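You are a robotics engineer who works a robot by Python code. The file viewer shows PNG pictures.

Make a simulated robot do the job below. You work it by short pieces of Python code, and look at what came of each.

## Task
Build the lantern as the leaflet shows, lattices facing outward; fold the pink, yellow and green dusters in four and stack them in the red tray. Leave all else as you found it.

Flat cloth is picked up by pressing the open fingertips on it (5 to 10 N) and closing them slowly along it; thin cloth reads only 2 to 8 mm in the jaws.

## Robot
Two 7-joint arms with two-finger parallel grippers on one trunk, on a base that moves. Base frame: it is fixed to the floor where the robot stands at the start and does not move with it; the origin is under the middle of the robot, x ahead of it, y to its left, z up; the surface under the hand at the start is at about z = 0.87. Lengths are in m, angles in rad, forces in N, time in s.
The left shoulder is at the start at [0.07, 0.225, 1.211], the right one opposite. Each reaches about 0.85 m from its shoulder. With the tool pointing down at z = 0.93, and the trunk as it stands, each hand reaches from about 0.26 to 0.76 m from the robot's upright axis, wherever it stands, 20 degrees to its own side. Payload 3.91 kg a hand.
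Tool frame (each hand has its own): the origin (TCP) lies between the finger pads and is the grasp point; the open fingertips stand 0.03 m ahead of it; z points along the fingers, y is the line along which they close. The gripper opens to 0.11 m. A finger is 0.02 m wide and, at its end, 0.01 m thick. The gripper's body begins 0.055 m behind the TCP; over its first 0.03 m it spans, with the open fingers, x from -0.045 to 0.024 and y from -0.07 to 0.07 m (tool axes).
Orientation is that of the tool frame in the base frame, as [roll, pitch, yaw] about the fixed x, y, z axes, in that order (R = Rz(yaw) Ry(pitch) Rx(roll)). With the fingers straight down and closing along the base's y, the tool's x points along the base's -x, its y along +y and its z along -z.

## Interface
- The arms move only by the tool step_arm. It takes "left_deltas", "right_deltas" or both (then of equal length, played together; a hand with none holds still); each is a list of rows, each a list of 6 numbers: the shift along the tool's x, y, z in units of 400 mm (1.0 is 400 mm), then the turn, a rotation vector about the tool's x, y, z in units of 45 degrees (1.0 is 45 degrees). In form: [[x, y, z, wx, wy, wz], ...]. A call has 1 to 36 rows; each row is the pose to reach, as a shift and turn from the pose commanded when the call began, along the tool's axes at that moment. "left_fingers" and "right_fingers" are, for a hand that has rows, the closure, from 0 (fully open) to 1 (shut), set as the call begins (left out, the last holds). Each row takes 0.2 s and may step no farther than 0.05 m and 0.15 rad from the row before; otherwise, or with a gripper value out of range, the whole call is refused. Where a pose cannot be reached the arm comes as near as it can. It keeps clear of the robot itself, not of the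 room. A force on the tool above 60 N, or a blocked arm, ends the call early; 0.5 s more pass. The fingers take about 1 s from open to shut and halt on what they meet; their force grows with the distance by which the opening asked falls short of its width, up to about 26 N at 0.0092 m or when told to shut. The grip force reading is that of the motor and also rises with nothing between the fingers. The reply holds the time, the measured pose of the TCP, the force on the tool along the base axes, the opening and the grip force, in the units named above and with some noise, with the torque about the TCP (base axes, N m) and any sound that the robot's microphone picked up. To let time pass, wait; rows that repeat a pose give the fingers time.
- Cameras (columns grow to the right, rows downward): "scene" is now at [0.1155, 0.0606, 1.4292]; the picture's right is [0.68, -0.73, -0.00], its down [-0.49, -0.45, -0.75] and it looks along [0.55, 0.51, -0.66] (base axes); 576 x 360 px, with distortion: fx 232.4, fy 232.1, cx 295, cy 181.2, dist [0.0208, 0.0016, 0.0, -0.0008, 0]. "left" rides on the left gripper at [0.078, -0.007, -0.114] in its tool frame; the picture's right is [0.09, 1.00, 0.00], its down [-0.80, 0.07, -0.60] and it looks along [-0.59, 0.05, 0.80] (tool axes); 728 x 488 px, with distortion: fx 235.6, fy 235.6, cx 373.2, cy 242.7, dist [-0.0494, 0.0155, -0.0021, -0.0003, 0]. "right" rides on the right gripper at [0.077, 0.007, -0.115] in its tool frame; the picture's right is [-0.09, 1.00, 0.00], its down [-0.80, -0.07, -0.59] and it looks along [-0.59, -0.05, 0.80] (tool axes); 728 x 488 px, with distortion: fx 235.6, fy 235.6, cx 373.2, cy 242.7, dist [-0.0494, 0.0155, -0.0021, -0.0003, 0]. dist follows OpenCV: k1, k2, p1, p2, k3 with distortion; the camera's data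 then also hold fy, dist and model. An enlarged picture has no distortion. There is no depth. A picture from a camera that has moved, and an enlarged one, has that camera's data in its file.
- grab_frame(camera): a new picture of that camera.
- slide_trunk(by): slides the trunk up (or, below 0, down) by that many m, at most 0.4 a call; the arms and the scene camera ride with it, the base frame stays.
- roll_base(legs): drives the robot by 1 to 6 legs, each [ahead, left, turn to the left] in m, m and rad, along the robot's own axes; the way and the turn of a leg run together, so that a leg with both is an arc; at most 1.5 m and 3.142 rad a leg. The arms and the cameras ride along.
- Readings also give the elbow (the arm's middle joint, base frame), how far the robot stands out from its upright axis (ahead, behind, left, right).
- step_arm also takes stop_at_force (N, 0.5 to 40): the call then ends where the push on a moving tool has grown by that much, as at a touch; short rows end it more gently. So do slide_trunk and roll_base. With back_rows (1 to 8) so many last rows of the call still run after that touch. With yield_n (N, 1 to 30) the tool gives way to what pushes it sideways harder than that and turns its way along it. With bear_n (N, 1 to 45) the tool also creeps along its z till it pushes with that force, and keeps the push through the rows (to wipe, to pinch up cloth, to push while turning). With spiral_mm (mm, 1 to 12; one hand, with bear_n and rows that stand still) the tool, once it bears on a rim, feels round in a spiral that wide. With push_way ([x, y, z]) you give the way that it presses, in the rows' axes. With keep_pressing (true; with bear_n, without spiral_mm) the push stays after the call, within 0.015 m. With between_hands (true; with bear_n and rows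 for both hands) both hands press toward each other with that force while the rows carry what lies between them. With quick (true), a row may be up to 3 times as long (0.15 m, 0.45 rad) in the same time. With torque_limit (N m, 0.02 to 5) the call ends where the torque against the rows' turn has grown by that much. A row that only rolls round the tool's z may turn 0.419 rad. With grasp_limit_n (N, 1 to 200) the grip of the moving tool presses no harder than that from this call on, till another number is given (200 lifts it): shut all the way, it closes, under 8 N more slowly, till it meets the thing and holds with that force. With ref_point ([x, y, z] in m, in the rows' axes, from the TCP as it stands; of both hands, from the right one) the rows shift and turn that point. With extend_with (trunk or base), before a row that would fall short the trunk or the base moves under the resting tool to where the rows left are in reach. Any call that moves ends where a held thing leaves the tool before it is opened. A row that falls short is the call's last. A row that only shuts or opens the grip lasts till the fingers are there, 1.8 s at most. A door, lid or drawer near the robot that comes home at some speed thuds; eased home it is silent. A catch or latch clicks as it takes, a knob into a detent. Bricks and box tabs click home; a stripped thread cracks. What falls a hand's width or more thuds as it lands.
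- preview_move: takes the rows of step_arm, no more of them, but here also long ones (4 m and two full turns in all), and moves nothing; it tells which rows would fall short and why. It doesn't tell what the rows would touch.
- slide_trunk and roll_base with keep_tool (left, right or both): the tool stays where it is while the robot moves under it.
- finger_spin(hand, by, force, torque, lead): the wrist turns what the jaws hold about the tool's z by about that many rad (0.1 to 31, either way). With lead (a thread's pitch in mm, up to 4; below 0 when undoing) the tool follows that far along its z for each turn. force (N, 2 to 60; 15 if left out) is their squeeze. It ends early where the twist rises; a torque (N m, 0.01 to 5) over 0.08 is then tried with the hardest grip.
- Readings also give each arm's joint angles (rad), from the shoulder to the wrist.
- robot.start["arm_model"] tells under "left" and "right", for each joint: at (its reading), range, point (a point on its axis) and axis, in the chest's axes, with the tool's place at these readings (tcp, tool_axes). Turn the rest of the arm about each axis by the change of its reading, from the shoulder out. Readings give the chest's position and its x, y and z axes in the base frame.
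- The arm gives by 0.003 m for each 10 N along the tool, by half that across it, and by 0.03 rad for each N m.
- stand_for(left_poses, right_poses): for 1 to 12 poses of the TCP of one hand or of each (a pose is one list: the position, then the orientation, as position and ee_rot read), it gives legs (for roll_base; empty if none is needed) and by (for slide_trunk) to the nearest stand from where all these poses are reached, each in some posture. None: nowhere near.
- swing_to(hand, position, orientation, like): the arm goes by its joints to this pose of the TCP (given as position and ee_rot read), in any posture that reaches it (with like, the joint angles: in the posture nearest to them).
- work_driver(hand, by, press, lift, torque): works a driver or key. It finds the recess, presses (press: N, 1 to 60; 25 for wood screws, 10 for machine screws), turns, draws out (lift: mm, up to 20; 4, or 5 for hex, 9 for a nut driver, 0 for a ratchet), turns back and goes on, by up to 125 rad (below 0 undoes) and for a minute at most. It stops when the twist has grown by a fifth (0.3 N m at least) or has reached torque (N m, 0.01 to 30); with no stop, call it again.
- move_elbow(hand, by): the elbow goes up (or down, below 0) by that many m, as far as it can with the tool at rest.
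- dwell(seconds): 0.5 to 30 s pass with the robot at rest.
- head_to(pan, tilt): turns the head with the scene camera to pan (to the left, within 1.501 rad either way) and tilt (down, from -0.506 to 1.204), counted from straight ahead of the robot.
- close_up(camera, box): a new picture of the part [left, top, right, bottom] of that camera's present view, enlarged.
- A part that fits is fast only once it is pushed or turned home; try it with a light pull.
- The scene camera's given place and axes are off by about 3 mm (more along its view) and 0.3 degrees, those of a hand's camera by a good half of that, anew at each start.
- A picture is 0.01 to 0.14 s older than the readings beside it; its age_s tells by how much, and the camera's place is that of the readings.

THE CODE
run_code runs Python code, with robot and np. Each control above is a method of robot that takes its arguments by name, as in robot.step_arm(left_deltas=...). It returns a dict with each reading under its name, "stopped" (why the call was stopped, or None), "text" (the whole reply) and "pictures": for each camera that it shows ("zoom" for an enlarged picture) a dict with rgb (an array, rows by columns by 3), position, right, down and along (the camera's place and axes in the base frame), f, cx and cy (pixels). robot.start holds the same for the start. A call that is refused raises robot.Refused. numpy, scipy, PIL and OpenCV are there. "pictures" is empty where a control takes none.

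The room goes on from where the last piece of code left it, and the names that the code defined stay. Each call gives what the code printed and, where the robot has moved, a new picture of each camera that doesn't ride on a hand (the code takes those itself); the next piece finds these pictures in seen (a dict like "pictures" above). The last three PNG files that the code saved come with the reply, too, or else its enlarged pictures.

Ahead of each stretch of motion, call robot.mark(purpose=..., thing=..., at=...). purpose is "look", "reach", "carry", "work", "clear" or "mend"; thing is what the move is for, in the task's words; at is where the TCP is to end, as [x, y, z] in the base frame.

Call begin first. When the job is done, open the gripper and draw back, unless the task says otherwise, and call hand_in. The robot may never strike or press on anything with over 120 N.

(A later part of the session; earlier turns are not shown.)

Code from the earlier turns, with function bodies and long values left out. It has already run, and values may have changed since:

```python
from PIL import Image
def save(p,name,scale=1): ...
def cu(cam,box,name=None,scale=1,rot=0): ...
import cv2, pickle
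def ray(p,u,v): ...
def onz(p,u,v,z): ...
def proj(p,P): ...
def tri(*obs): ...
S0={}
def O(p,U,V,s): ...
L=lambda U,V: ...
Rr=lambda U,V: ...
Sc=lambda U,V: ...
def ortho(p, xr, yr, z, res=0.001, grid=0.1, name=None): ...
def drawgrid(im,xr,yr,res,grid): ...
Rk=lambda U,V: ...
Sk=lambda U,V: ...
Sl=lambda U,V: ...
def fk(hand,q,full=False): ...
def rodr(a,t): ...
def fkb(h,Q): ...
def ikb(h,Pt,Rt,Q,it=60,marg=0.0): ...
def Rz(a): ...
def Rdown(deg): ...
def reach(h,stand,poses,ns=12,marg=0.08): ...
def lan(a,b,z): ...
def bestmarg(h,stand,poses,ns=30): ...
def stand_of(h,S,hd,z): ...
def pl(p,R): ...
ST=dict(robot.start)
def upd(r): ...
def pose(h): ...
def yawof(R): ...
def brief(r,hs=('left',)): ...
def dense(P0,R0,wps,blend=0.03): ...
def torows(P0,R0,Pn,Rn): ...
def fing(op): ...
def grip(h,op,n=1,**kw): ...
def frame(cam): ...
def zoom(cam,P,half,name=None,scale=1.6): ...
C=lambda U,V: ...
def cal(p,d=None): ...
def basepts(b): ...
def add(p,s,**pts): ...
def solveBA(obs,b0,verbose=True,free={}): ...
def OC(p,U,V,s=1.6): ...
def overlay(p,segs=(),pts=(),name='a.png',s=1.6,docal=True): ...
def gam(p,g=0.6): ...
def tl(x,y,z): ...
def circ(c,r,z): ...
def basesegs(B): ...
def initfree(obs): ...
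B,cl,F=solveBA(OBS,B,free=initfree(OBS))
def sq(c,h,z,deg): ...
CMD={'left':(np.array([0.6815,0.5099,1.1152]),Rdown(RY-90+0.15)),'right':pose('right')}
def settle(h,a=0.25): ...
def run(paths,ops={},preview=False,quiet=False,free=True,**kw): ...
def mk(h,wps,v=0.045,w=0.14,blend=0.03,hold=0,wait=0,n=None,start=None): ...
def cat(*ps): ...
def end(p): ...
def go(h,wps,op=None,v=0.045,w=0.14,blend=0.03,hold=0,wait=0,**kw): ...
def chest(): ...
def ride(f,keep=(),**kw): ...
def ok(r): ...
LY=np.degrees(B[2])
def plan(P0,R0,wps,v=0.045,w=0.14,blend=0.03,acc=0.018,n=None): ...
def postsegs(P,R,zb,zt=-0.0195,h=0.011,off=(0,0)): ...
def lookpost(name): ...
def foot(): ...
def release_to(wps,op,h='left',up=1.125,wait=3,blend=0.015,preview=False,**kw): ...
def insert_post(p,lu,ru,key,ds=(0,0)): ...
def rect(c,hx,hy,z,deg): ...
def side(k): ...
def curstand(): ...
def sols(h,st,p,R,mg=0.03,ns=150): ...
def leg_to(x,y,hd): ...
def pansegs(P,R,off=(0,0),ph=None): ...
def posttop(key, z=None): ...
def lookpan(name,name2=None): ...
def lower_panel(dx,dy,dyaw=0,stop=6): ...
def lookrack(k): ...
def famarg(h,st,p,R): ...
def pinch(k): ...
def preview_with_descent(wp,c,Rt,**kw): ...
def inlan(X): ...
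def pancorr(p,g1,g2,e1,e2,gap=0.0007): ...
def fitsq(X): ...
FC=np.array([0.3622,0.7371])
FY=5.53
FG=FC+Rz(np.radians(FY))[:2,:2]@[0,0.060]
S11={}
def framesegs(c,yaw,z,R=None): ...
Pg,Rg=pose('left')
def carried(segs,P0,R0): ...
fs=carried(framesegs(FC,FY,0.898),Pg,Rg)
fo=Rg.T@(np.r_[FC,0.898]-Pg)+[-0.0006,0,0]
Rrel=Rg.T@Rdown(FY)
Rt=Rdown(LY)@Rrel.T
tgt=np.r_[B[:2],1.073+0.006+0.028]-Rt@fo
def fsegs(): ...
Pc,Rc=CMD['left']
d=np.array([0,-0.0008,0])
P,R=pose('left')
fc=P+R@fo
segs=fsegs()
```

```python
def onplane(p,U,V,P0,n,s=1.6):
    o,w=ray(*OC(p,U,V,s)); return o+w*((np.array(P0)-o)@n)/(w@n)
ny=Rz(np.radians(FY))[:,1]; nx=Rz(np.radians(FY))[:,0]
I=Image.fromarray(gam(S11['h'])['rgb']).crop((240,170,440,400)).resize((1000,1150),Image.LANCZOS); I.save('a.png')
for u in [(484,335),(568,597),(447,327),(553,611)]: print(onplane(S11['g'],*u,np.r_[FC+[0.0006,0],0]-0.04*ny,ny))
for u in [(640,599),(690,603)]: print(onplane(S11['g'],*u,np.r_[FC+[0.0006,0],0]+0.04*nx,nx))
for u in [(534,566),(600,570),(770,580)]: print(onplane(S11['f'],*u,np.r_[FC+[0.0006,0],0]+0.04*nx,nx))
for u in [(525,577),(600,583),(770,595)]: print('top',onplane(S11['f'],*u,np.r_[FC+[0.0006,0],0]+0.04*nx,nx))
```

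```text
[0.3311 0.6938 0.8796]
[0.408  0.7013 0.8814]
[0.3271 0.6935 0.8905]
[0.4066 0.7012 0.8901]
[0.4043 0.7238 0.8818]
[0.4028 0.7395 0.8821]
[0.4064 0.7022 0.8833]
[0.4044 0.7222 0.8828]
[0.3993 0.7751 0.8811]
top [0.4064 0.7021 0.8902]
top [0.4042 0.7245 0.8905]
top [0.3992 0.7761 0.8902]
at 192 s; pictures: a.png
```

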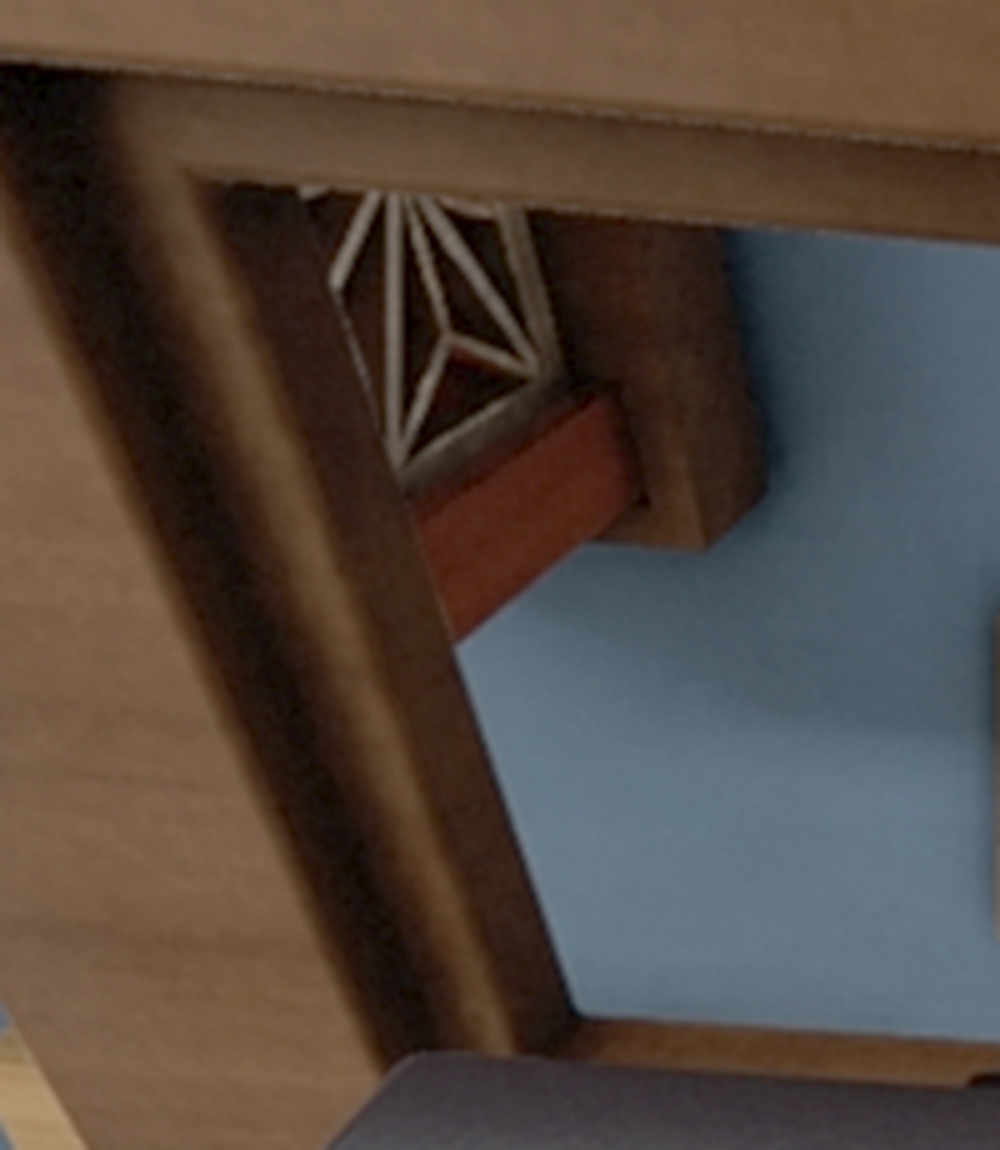

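```python
robot.mark(purpose='work',thing='top frame',at=list(pose('left')[0]))
Pc,Rc=CMD['left']
r=go('left',[(Pc+[0,0,-0.009],Rc)],v=0.0025,blend=0,stop_at_force=18)
P,R=pose('left'); fc=P+R@fo; print('frame top centre',fc)
LCn=np.array([0.5202,0.7302]); LYaw=-0.95
robot.mark(purpose='reach',thing='lid',at=list(LCn)+[0.909])
wp=[(np.r_[LCn,1.14]+[-0.02,-0.01,0],Rdown(LYaw)),(np.r_[LCn,1.05],Rdown(LYaw)),(np.r_[LCn,0.96],Rdown(LYaw),0.03)]
r=release_to(wp+[(np.r_[LCn,0.909],Rdown(LYaw))],0.056,up=1.15,preview=True)
if ok(r):
    r=release_to(wp,0.056,up=1.15); print(ST['left_elbow'])
    S12={}
    S12['l']=zoom('left',sq(LCn,0.047,0.876,LYaw),60); overlay(gam(S12['l']),[sq(LCn,0.047,0.876,LYaw),circ(LCn,0.01,0.895)],[],'a.png')
    p=zoom('scene',segs[0]+segs[1],48,'b.png',2)
```

```text
t 194.2 stopped: stopped in row 4 (left hand): the force on the tool changed by as much as was asked; the commanded pose now lies on the row's line, as far along as the tool got
  left [0.3782 0.6056 1.098 ] yaw 5.08 z [ 0.0055 -0.0051 -1.    ] F [0.7, 0.3, 0.7] T [0.25, 0.05, 0.03] open 0.0397 grip 26.0 q [ 0.51  2.2  -0.77  1.93 -1.21  0.45  1.71]
  > left joints allow a turn about the tool's z of: [4.887, -1.222]
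  > stopped in row 4 (left hand): the force on the tool changed by as much as was asked; the commanded pose now lies on the row's line, as far along as the tool got
frame top centre [0.3829 0.5454 1.0911]
17 rows: left hand would fall short: row 17 (row 17: joint 1 at its end (1 is at the shoulder); short by 0.012 m and 0.0 rad; another posture of the arm reaches the last pose; with extend_with the robot looks for a place from which the rows are in reach)
at 194 s; pictures: scene
```

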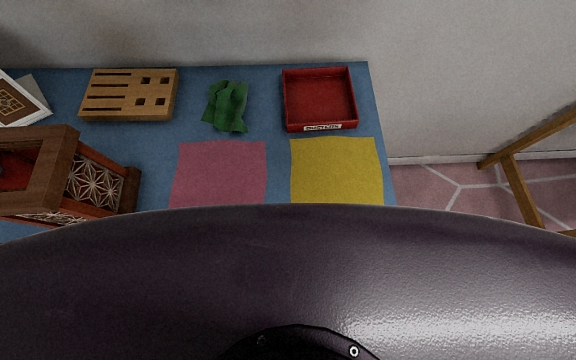

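```python
r=release_to(wp,0.056,up=1.15,preview=True)
if ok(r):
    r=release_to(wp,0.056,up=1.15); print(ST['left_elbow'])
    S12={}
    S12['l']=zoom('left',sq(LCn,0.047,0.876,LYaw),60); overlay(gam(S12['l']),[sq(LCn,0.047,0.876,LYaw),circ(LCn,0.01,0.895)],[],'a.png')
    S12['s']=zoom('scene',segs[0]+segs[1],48); overlay(gam(S12['s']),[sq(B,0.0797,1.091,LY),sq(B,0.048,1.091,LY)],[],'b.png',2)
```

```text
16 rows: every row is in reach
t 199.0 stopped: None
  left [0.5209 0.7305 0.9602] yaw -1.12 z [-0.     -0.0004 -1.    ] F [-0.2, -0.8, 0.1] T [0.21, 0.05, 0.1] open 0.0557 grip 0.0 q [-1.03  2.09  0.09  0.98 -0.77  0.73  1.59]
  > left joints allow a turn about the tool's z of: [5.585, -1.571]
[0.31, 0.533, 1.348]
at 199 s; pictures: scene, a.png, b.png
```

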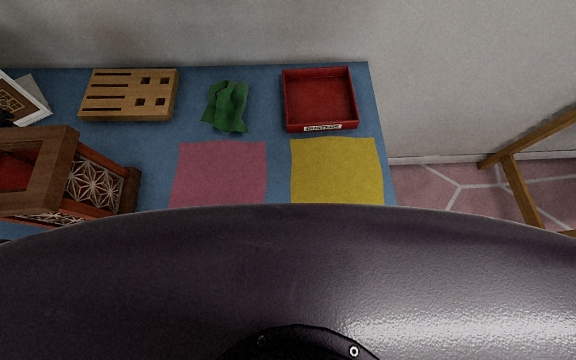

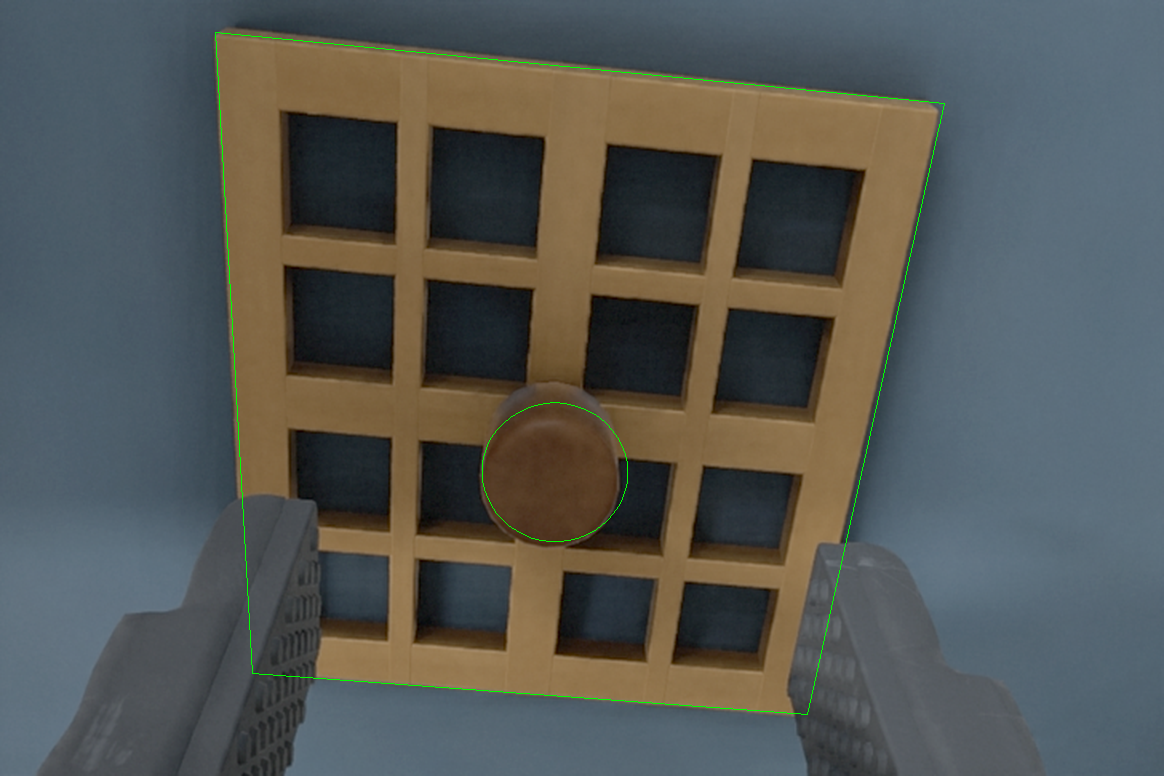

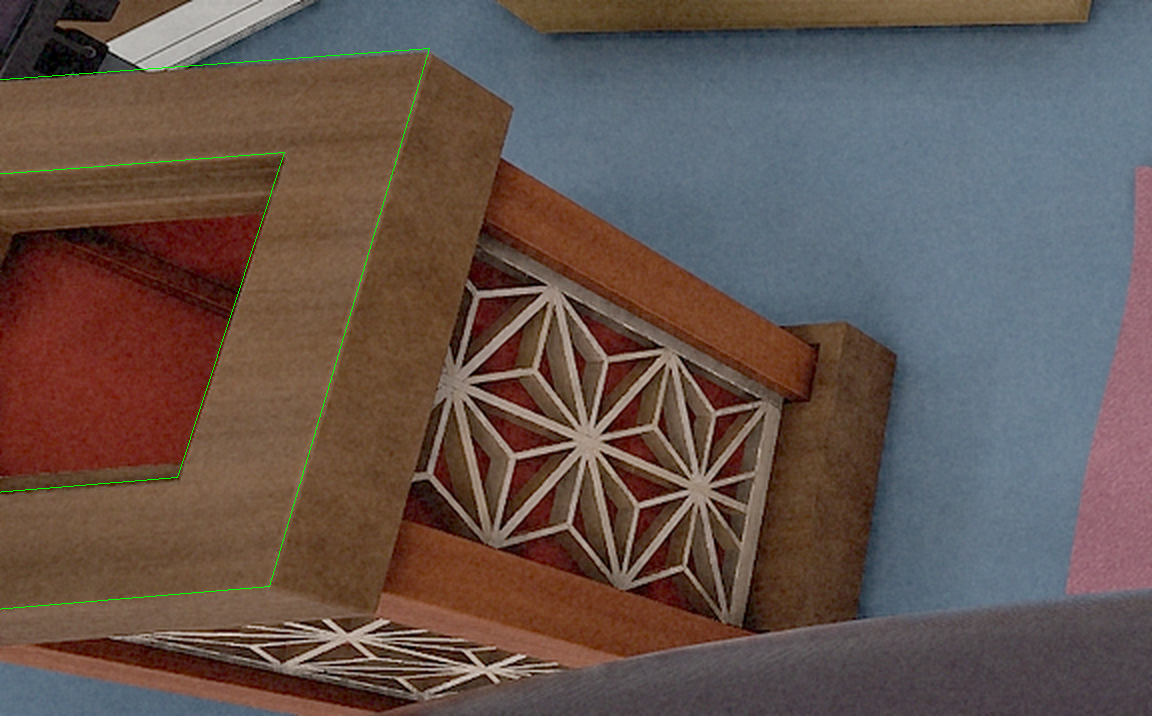

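```python
ride(robot.slide_trunk,by=-0.0515)
P,R=pose('left'); Pc,Rc=CMD['left']; LCn=np.array([0.5205,0.7298]); d=np.r_[LCn,0.9085]-P; print(d)
r=run({'left':(np.array([Pc+d]*2),np.array([Rc]*2))},{'left':0.026})
r=grip('left',0.013,grasp_limit_n=7.5)
Pg,Rg=pose('left')
S12['g']=zoom('left',sq(LCn,0.047,0.876,LYaw)[:2]+[np.r_[LCn,0.9]],60); overlay(gam(S12['g']),[sq(LCn,0.0467,0.876,LYaw)],[],'a.png');
```

```text
t 200.2 stopped: None
  left [0.5211 0.7304 0.9091] yaw -1.12 z [-0.     -0.0004 -1.    ] F [0.5, 2.2, 0.1] T [-0.34, 0.09, 0.23] open 0.0557 grip 0.1 q [-1.03  2.1   0.06  0.98 -0.74  0.74  1.61]
  right [0.5465 0.0607 1.3211] yaw 0.21 z [ 0.     -0.0036 -1.    ] F [0.4, -2.3, 0.5] T [0.3, 0.05, -0.01] open 0.1099 grip 0.0 q [ 2.8  -0.18 -2.34  1.22 -1.42  1.44  2.54]
  robot [0.1024, 0.047, 0.007] chest [0.1061, 0.0517, 1.2359]
[-0.0006 -0.0006 -0.0006]
t 201.0 stopped: None
  left [0.5201 0.7299 0.908 ] yaw -1.12 z [-0.002  -0.0016 -1.    ] F [0.6, 1.1, -0.5] T [-0.18, 0.32, 0.1] open 0.0258 grip 0.0 q [-1.03  2.1   0.06  0.98 -0.74  0.74  1.61]
  > left joints allow a turn about the tool's z of: [5.585, -1.571]
t 202.5 stopped: None
  left [0.5205 0.7296 0.908 ] yaw -1.12 z [-0.     -0.0004 -1.    ] F [0.7, 2.1, -0.2] T [-0.26, 0.14, -0.06] open 0.018 grip 6.9 q [-1.02  2.1   0.06  0.99 -0.74  0.74  1.61]
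  > left joints allow a turn about the tool's z of: [5.585, -1.571]
at 203 s; pictures: scene, a.png
```

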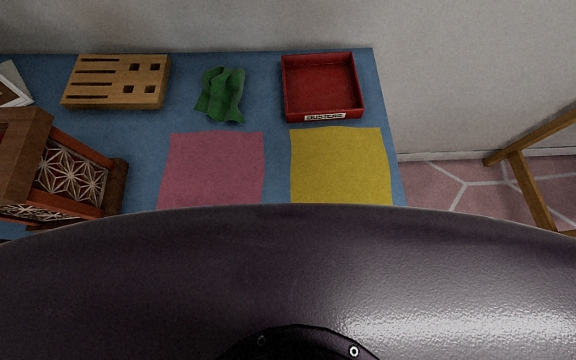

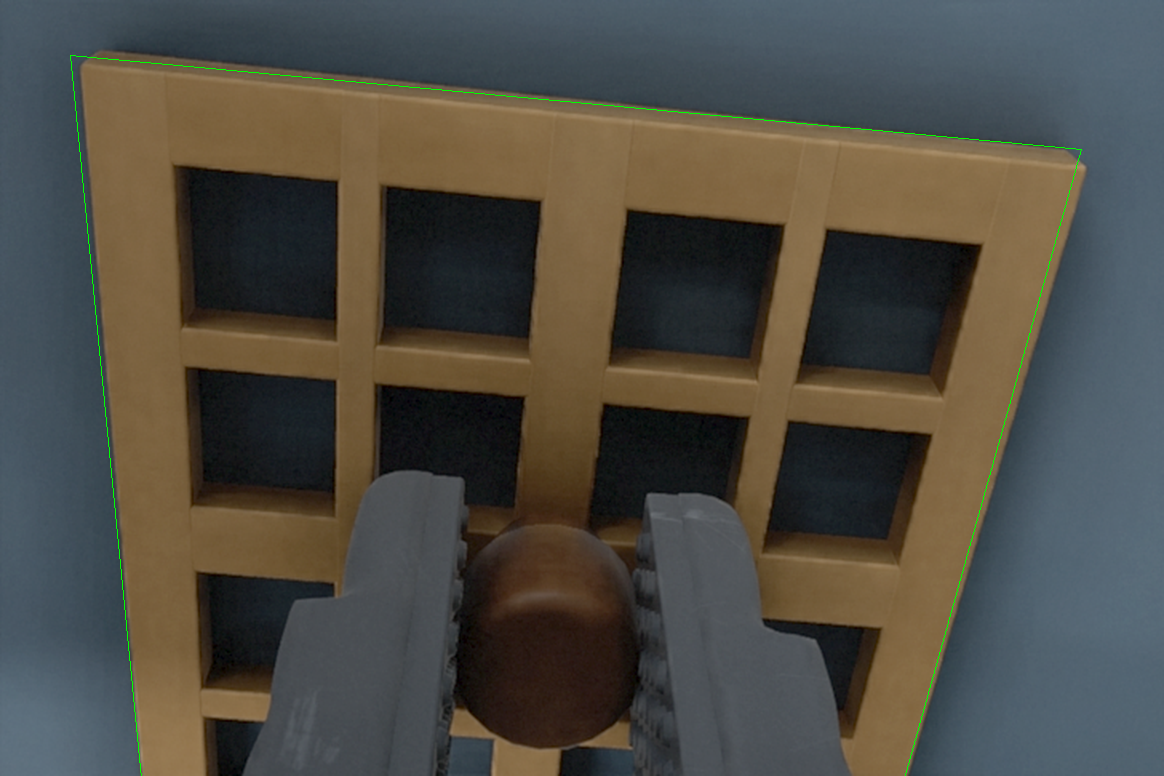

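```python
lo=Rg.T@(np.r_[LCn+[0.0004,0.0005],0.876]-Pg); Lrel=Rg.T@Rdown(LYaw-0.2)
Rt=Rdown(LY)@Lrel.T
tgt=np.r_[0.3825,0.5450,1.091+0.005+0.006]-Rt@lo
robot.mark(purpose='carry',thing='lid',at=list(tgt-[0,0,0.012]))
Pc,Rc=CMD['left']
wp=[(Pc+[0,0,0.03],Rc,0.02),(Pc+[0,0,0.245],Rc),(tgt+[0.01,0.012,0.017],Rt),(tgt,Rt,0.012)]
r=go('left',wp+[(tgt-[0,0,0.015],Rt)],blend=0.025,preview=True)
def lidsegs():
    P,R=pose('left'); c=P+R@lo; M=R@Lrel
    return [[c+M@np.array([a*0.0467,b*0.0467,z]) for a,b in [(-1,-1),(-1,1),(1,1),(1,-1),(-1,-1)]] for z in [0,0.006]]
if ok(r):
    r=go('left',wp,blend=0.025,hold=1)
    segs=lidsegs()[1:]+[sq(B,0.048,1.091,LY)]
    S12['p']=zoom('left',segs[1][:2]+[np.r_[B[:2],1.1]],60); overlay(gam(S12['p']),segs,[],'a.png')
    S12['ps']=zoom('scene',segs[1],48); overlay(gam(S12['ps']),segs,[],'b.png',2)
```

```text
16 rows: every row is in reach
t 206.1 stopped: None
  left [0.3821 0.5441 1.1336] yaw 5.19 z [ 0.0031 -0.0013 -1.    ] F [0.5, 1.4, -0.2] T [0.04, 0.37, 0.02] open 0.018 grip 7.0 q [ 0.5   2.36 -0.5   2.07 -1.32  0.65  1.85]
  > left joints allow a turn about the tool's z of: [4.887, -1.047]
at 206 s; pictures: scene, a.png, b.png
```

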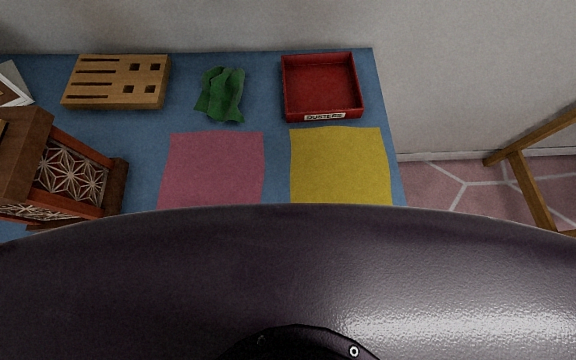

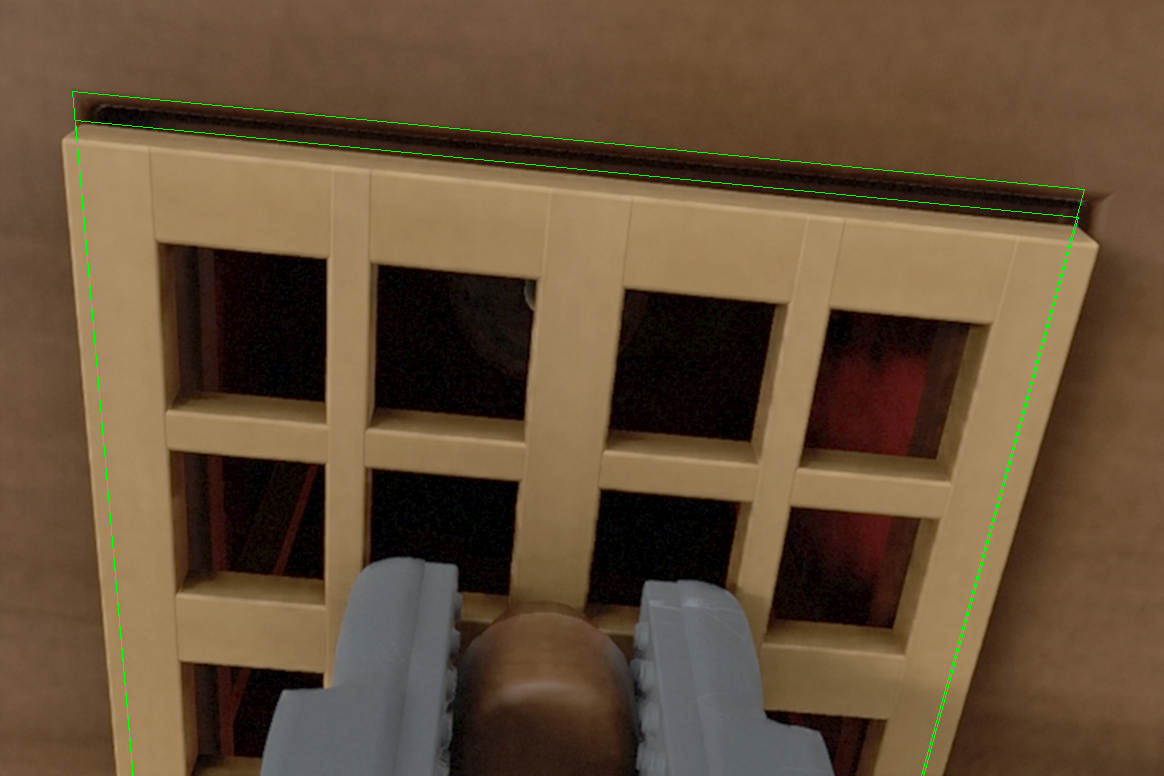

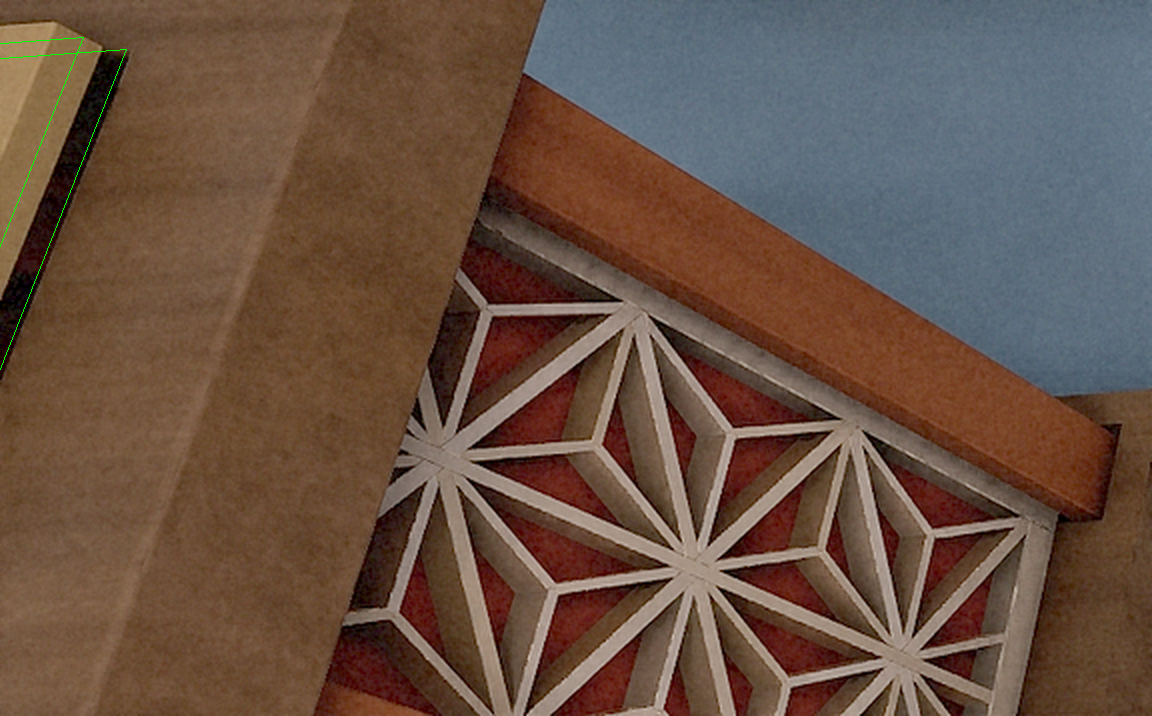

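```python
p=S12['p']; P,R=pose('left'); zb=P[2]-0.038
m=[inlan(onz(*OC(p,*u),1.091)) for u in [(72,90),(1110,193)]]; e=[inlan(onz(*OC(p,*u),zb+0.006)) for u in [(62,140),(1099,244)]]
print(m,e)
hm=(m[1][1]-m[0][1])/2; he=(e[1][1]-e[0][1])/2
cm=np.mean(m,0)+[hm,0]; ce=np.mean(e,0)+[he,0]; print(hm,he,cm,ce)
d=np.r_[Rz(B[2])[:2,:2]@(cm-ce)/1000,0]; print(d)
Pc,Rc=CMD['left']
r=go('left',[(Pc+d+[0,0,-0.002],Rc,0.003),(Pc+d+[0,0,-0.018],Rc,0.003)],blend=0,stop_at_force=5)
P,R=pose('left'); print('lid bottom',P[2]-0.038)
S12['q']=zoom('left',segs[1][:2]+[np.r_[B[:2],1.1]],60); overlay(gam(S12['q']),[],[],'a.png')
S12['qs']=zoom('scene',segs[1],48); overlay(gam(S12['qs']),[],[],'b.png',2);
```

```text
[array([-48.1056, -48.05  ]), array([-47.9257,  50.5151])] [array([-45.8885, -46.4773]), array([-45.4721,  47.0186])]
49.282568000578635 46.74799574858081 [1.267  1.2325] [1.0677 0.2707]
[0.0001 0.001  0.    ]
t 207.8 stopped: stopped in row 6 (left hand): the force on the tool changed by as much as was asked; the commanded pose now lies on the row's line, as far along as the tool got
  left [0.3826 0.545  1.1235] yaw 5.19 z [ 0.0031 -0.0013 -1.    ] F [-1.0, 0.1, -0.4] T [0.22, -0.15, -0.04] open 0.018 grip 6.4 q [ 0.5   2.35 -0.52  2.08 -1.31  0.63  1.86]
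  > left joints allow a turn about the tool's z of: [4.887, -1.047]
  > stopped in row 6 (left hand): the force on the tool changed by as much as was asked; the commanded pose now lies on the row's line, as far along as the tool got
lid bottom 1.0855
at 208 s; pictures: scene, a.png, b.png
```

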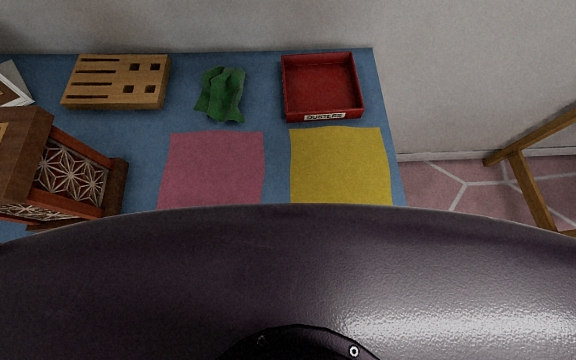

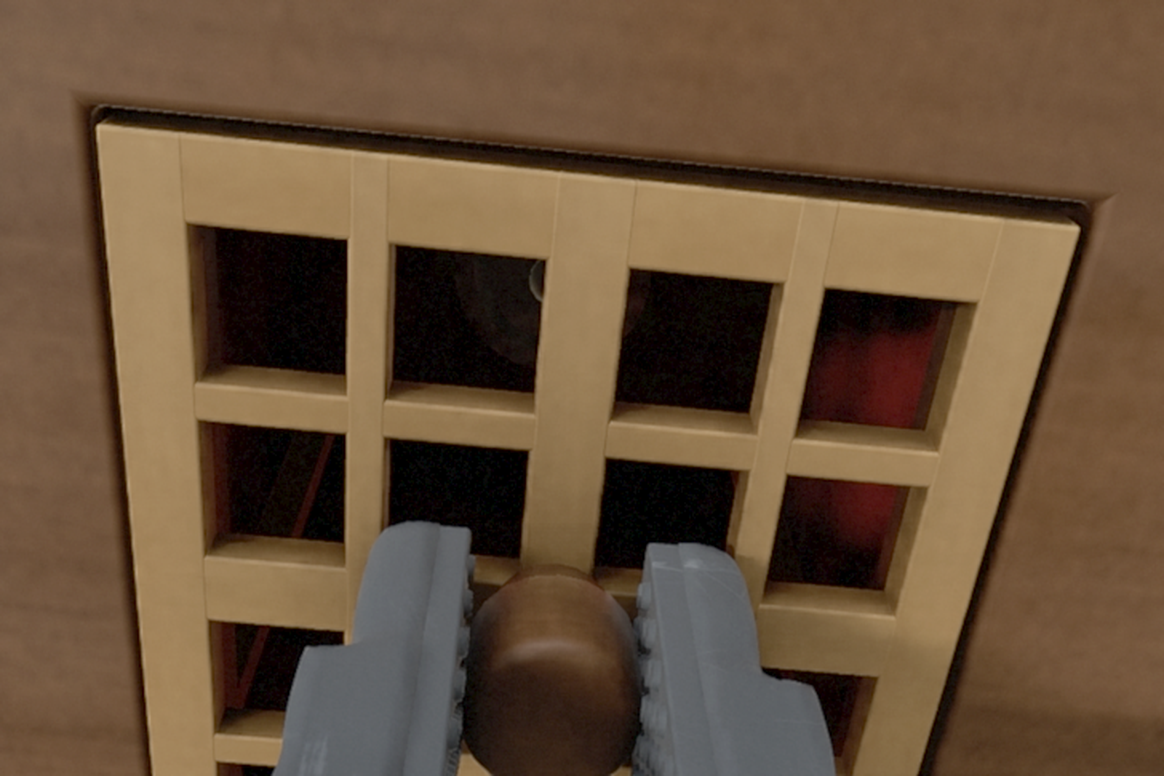

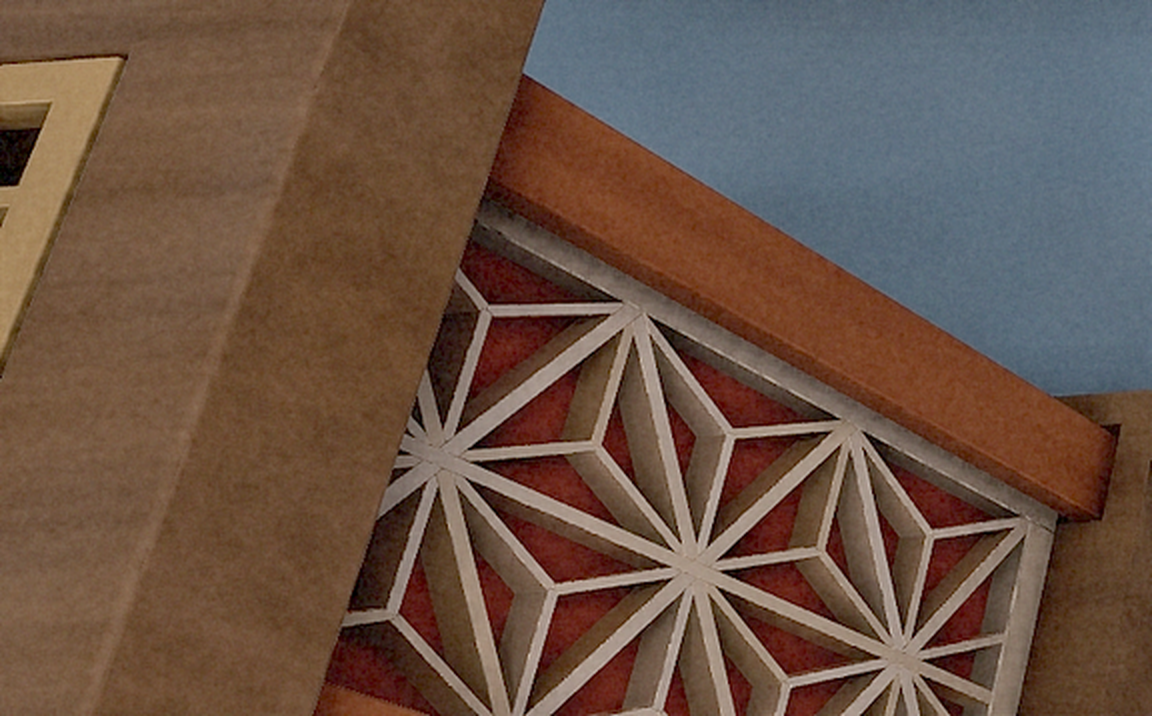

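```python
robot.mark(purpose='clear',thing='lid',at=[0.3826,0.545,1.18])
r=release_to([],0.04,up=1.18,hold=1)
S13={}
S13['lan']=zoom('left',sq(B,0.08,1.091,LY),60,'a.png')
def orthoz(p,xr,yr,z=0.871,res=0.0007,grid=0.05,name='a.png',g=0.7):
    return ortho(gam(cal(p),g),xr,yr,z,res,grid,name)
S13['s']=cu('scene',[150,40,410,205]); S13['s']['cam']='scene'
orthoz(S13['s'],(0.28,0.90),(-0.25,0.50),name='b.png')
S13['r']=frame('right'); save(S13['r'],'c.png',1.5)
```

```text
t 210.6 stopped: None
  left [0.3826 0.5449 1.1794] yaw 5.19 z [ 0.0023 -0.0034 -1.    ] F [-0.7, 0.0, 0.6] T [0.2, -0.05, 0.13] open 0.04 grip 0.1 q [ 0.43  2.49 -0.43  2.   -1.33  0.8   1.79]
  > left joints allow a turn about the tool's z of: [4.712, -1.222]
at 211 s; pictures: scene, a.png, b.png, c.png
```

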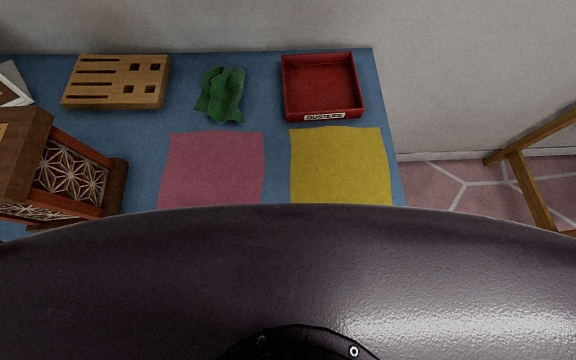

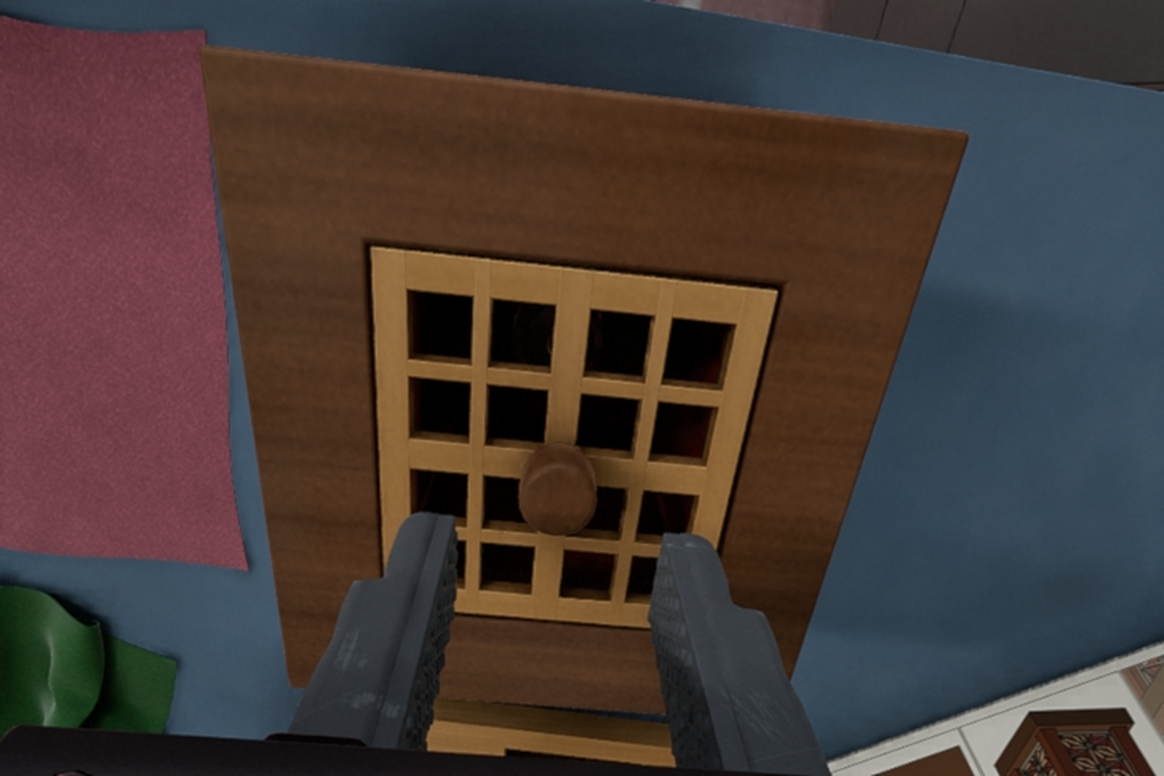

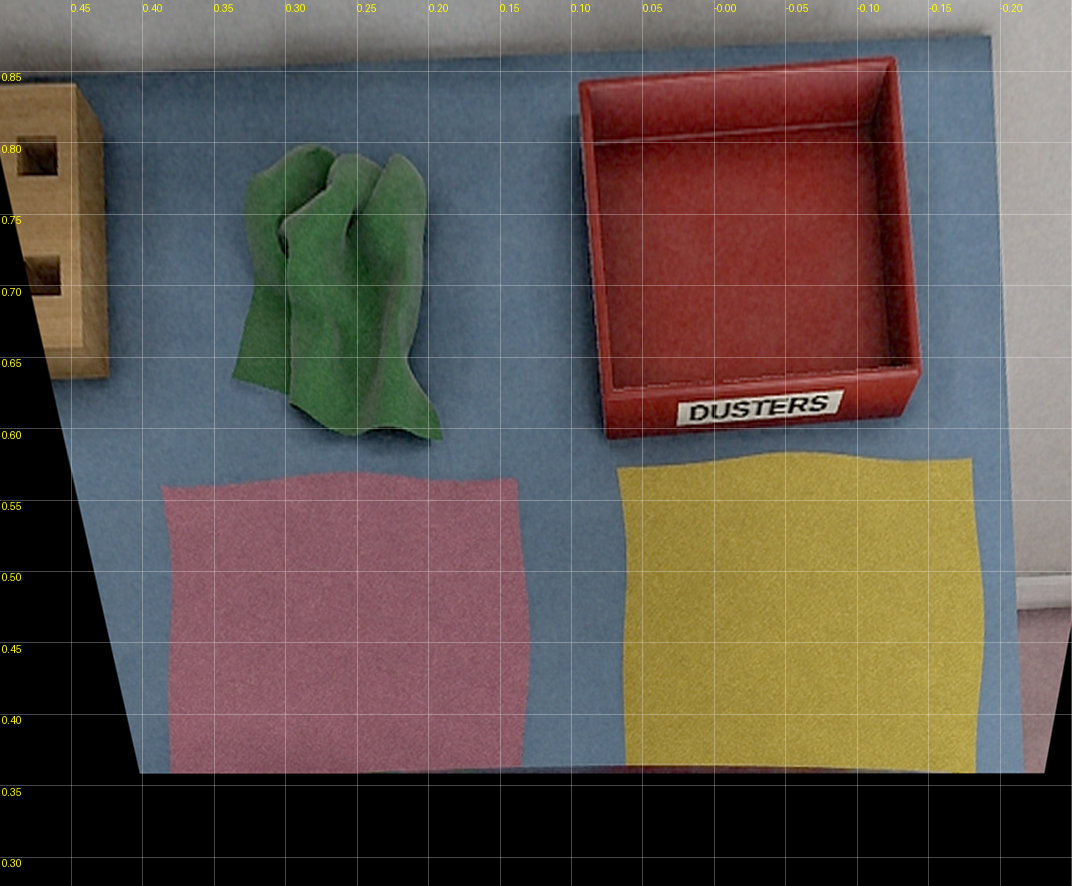

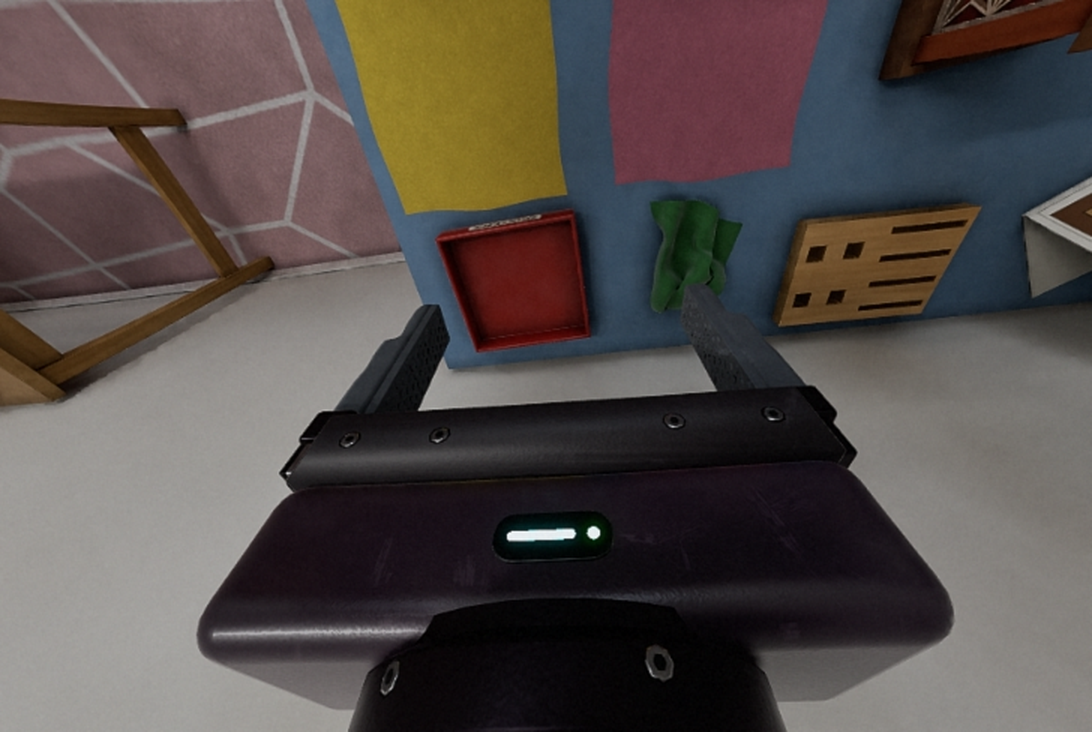

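```python
def colmask(rgb,col):
    h=cv2.cvtColor(cv2.GaussianBlur(rgb,(5,5),0),cv2.COLOR_RGB2HSV).astype(int); H,S,V=h[...,0],h[...,1],h[...,2]
    m={'pink':(H>=160)&(H<=176)&(S>70)&(V>50),'yellow':(H>=18)&(H<=32)&(S>110)&(V>50),'green':(H>=45)&(H<=80)&(S>60)&(V>15)}[col]
    return cv2.morphologyEx(m.astype(np.uint8),cv2.MORPH_OPEN,np.ones((5,5),np.uint8))
def outline(p,col,xr=(0.25,0.9),yr=(-0.25,0.45),z=0.872,res=0.001,near=None):
    im=ortho(cal(p),xr,yr,z,res); m=colmask(im,col)
    cs,_=cv2.findContours(m,cv2.RETR_EXTERNAL,cv2.CHAIN_APPROX_NONE); c=max(cs,key=cv2.contourArea)
    xy=lambda a:np.c_[xr[1]-a[:,1]*res,yr[1]-a[:,0]*res]
    M=cv2.moments(c); cen=xy(np.array([[M['m10']/M['m00'],M['m01']/M['m00']]]))[0]
    box=xy(cv2.boxPoints(cv2.minAreaRect(c))); pts=xy(c[:,0].astype(float))
    cor=[pts[np.argmax(pts@np.array(d))] for d in [(-1,-1),(-1,1),(1,1),(1,-1)]]
    print(col,'centre',cen,'area %.4f'%(M['m00']*res*res),'rect sides',np.linalg.norm(box[0]-box[1]).round(4),np.linalg.norm(box[1]-box[2]).round(4),'corners',np.round(cor,3).tolist())
    return cen,np.array(cor),pts
PK=outline(S0['right'],'pink',xr=(0.30,0.6),yr=(0.1,0.42)); YL=outline(S0['right'],'yellow',xr=(0.30,0.6),yr=(-0.22,0.1))
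S13['gs']=zoom('scene',[[0.58,0.18,0.87],[0.80,0.35,0.9]],48); overlay(gam(S13['gs']),name='a.png',s=2)
S13['gr']=zoom('right',[[0.58,0.18,0.87],[0.80,0.35,0.9]],60); overlay(gam(S13['gr']),name='b.png')
S13['gl']=zoom('left',[[0.58,0.18,0.87],[0.80,0.35,0.9]],60); overlay(gam(S13['gl']),name='c.png')
def anymarg(h,st,p,R,up=True):
    for mg in [0.3,0.2,0.1,0.03]:
        e,Q,PP=reach(h,st,[(p,R)],ns=50,marg=mg); k=(e[0]<7e-4)&(np.abs(Q[0][:,5])<1.1)&((PP[0][:,3,1]-PP[0][:,1,1])*(1 if h=='left' else -1)>-0.1)
        if k.any(): return mg
    return -1
TC={'pkL':('left',[0.44,0.345,0.90],-90),'pkLu':('left',[0.44,0.345,1.04],-90),'pkR':('right',[0.44,0.17,0.90],90),'pkRu':('right',[0.44,0.17,1.04],90),'pkR2':('right',[0.55,0.17,0.90],90),
    'pkC':('right',[0.50,0.25,0.90],0),'pkCu':('right',[0.50,0.25,1.08],0),'tray':('right',[0.704,0.04,0.91],0),'trayu':('right',[0.704,-0.06,1.08],0),
    'ylL':('left',[0.455,0.03,0.90],-90),'ylLu':('left',[0.455,0.03,1.04],-90),'ylR':('right',[0.455,-0.15,0.90],90),'ylRu':('right',[0.455,-0.15,1.04],90),'gL':('left',[0.65,0.33,0.9],0),'gR':('right',[0.61,0.2,0.9],0),'gRu':('right',[0.55,0.1,1.15],0)}
print(list(TC))
for st in [curstand(),(0.12,0.11,0,1.236),(0.10,0.08,0,1.30)]:
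    print(np.round(st,2),[anymarg(h,st,p_,Rdown(y)) for h,p_,y in TC.values()])
```

```text
pink centre [0.4412 0.2566] area 0.0603 rect sides 0.2535 0.257 corners [[0.316, 0.136], [0.311, 0.38], [0.558, 0.383], [0.562, 0.139]]
yellow centre [ 0.4558 -0.0616] area 0.0603 rect sides 0.2517 0.2571 corners [[0.331, -0.182], [0.325, 0.061], [0.573, 0.063], [0.577, -0.179]]
['pkL', 'pkLu', 'pkR', 'pkRu', 'pkR2', 'pkC', 'pkCu', 'tray', 'trayu', 'ylL', 'ylLu', 'ylR', 'ylRu', 'gL', 'gR', 'gRu']
[0.1  0.05 0.01 1.24] [0.2, 0.1, 0.2, 0.2, 0.1, -1, -1, 0.2, 0.2, 0.3, 0.3, 0.3, 0.1, 0.3, -1, 0.2]
[0.12 0.11 0.   1.24] [0.2, 0.03, 0.3, 0.3, 0.3, -1, 0.1, 0.3, 0.2, 0.3, 0.3, 0.2, 0.1, 0.3, 0.1, 0.1]
[0.1  0.08 0.   1.3 ] [0.3, 0.1, 0.2, 0.3, 0.2, -1, -1, 0.2, 0.2, 0.3, 0.3, 0.3, 0.2, 0.3, -1, 0.1]
at 211 s; pictures: a.png, b.png, c.png
```

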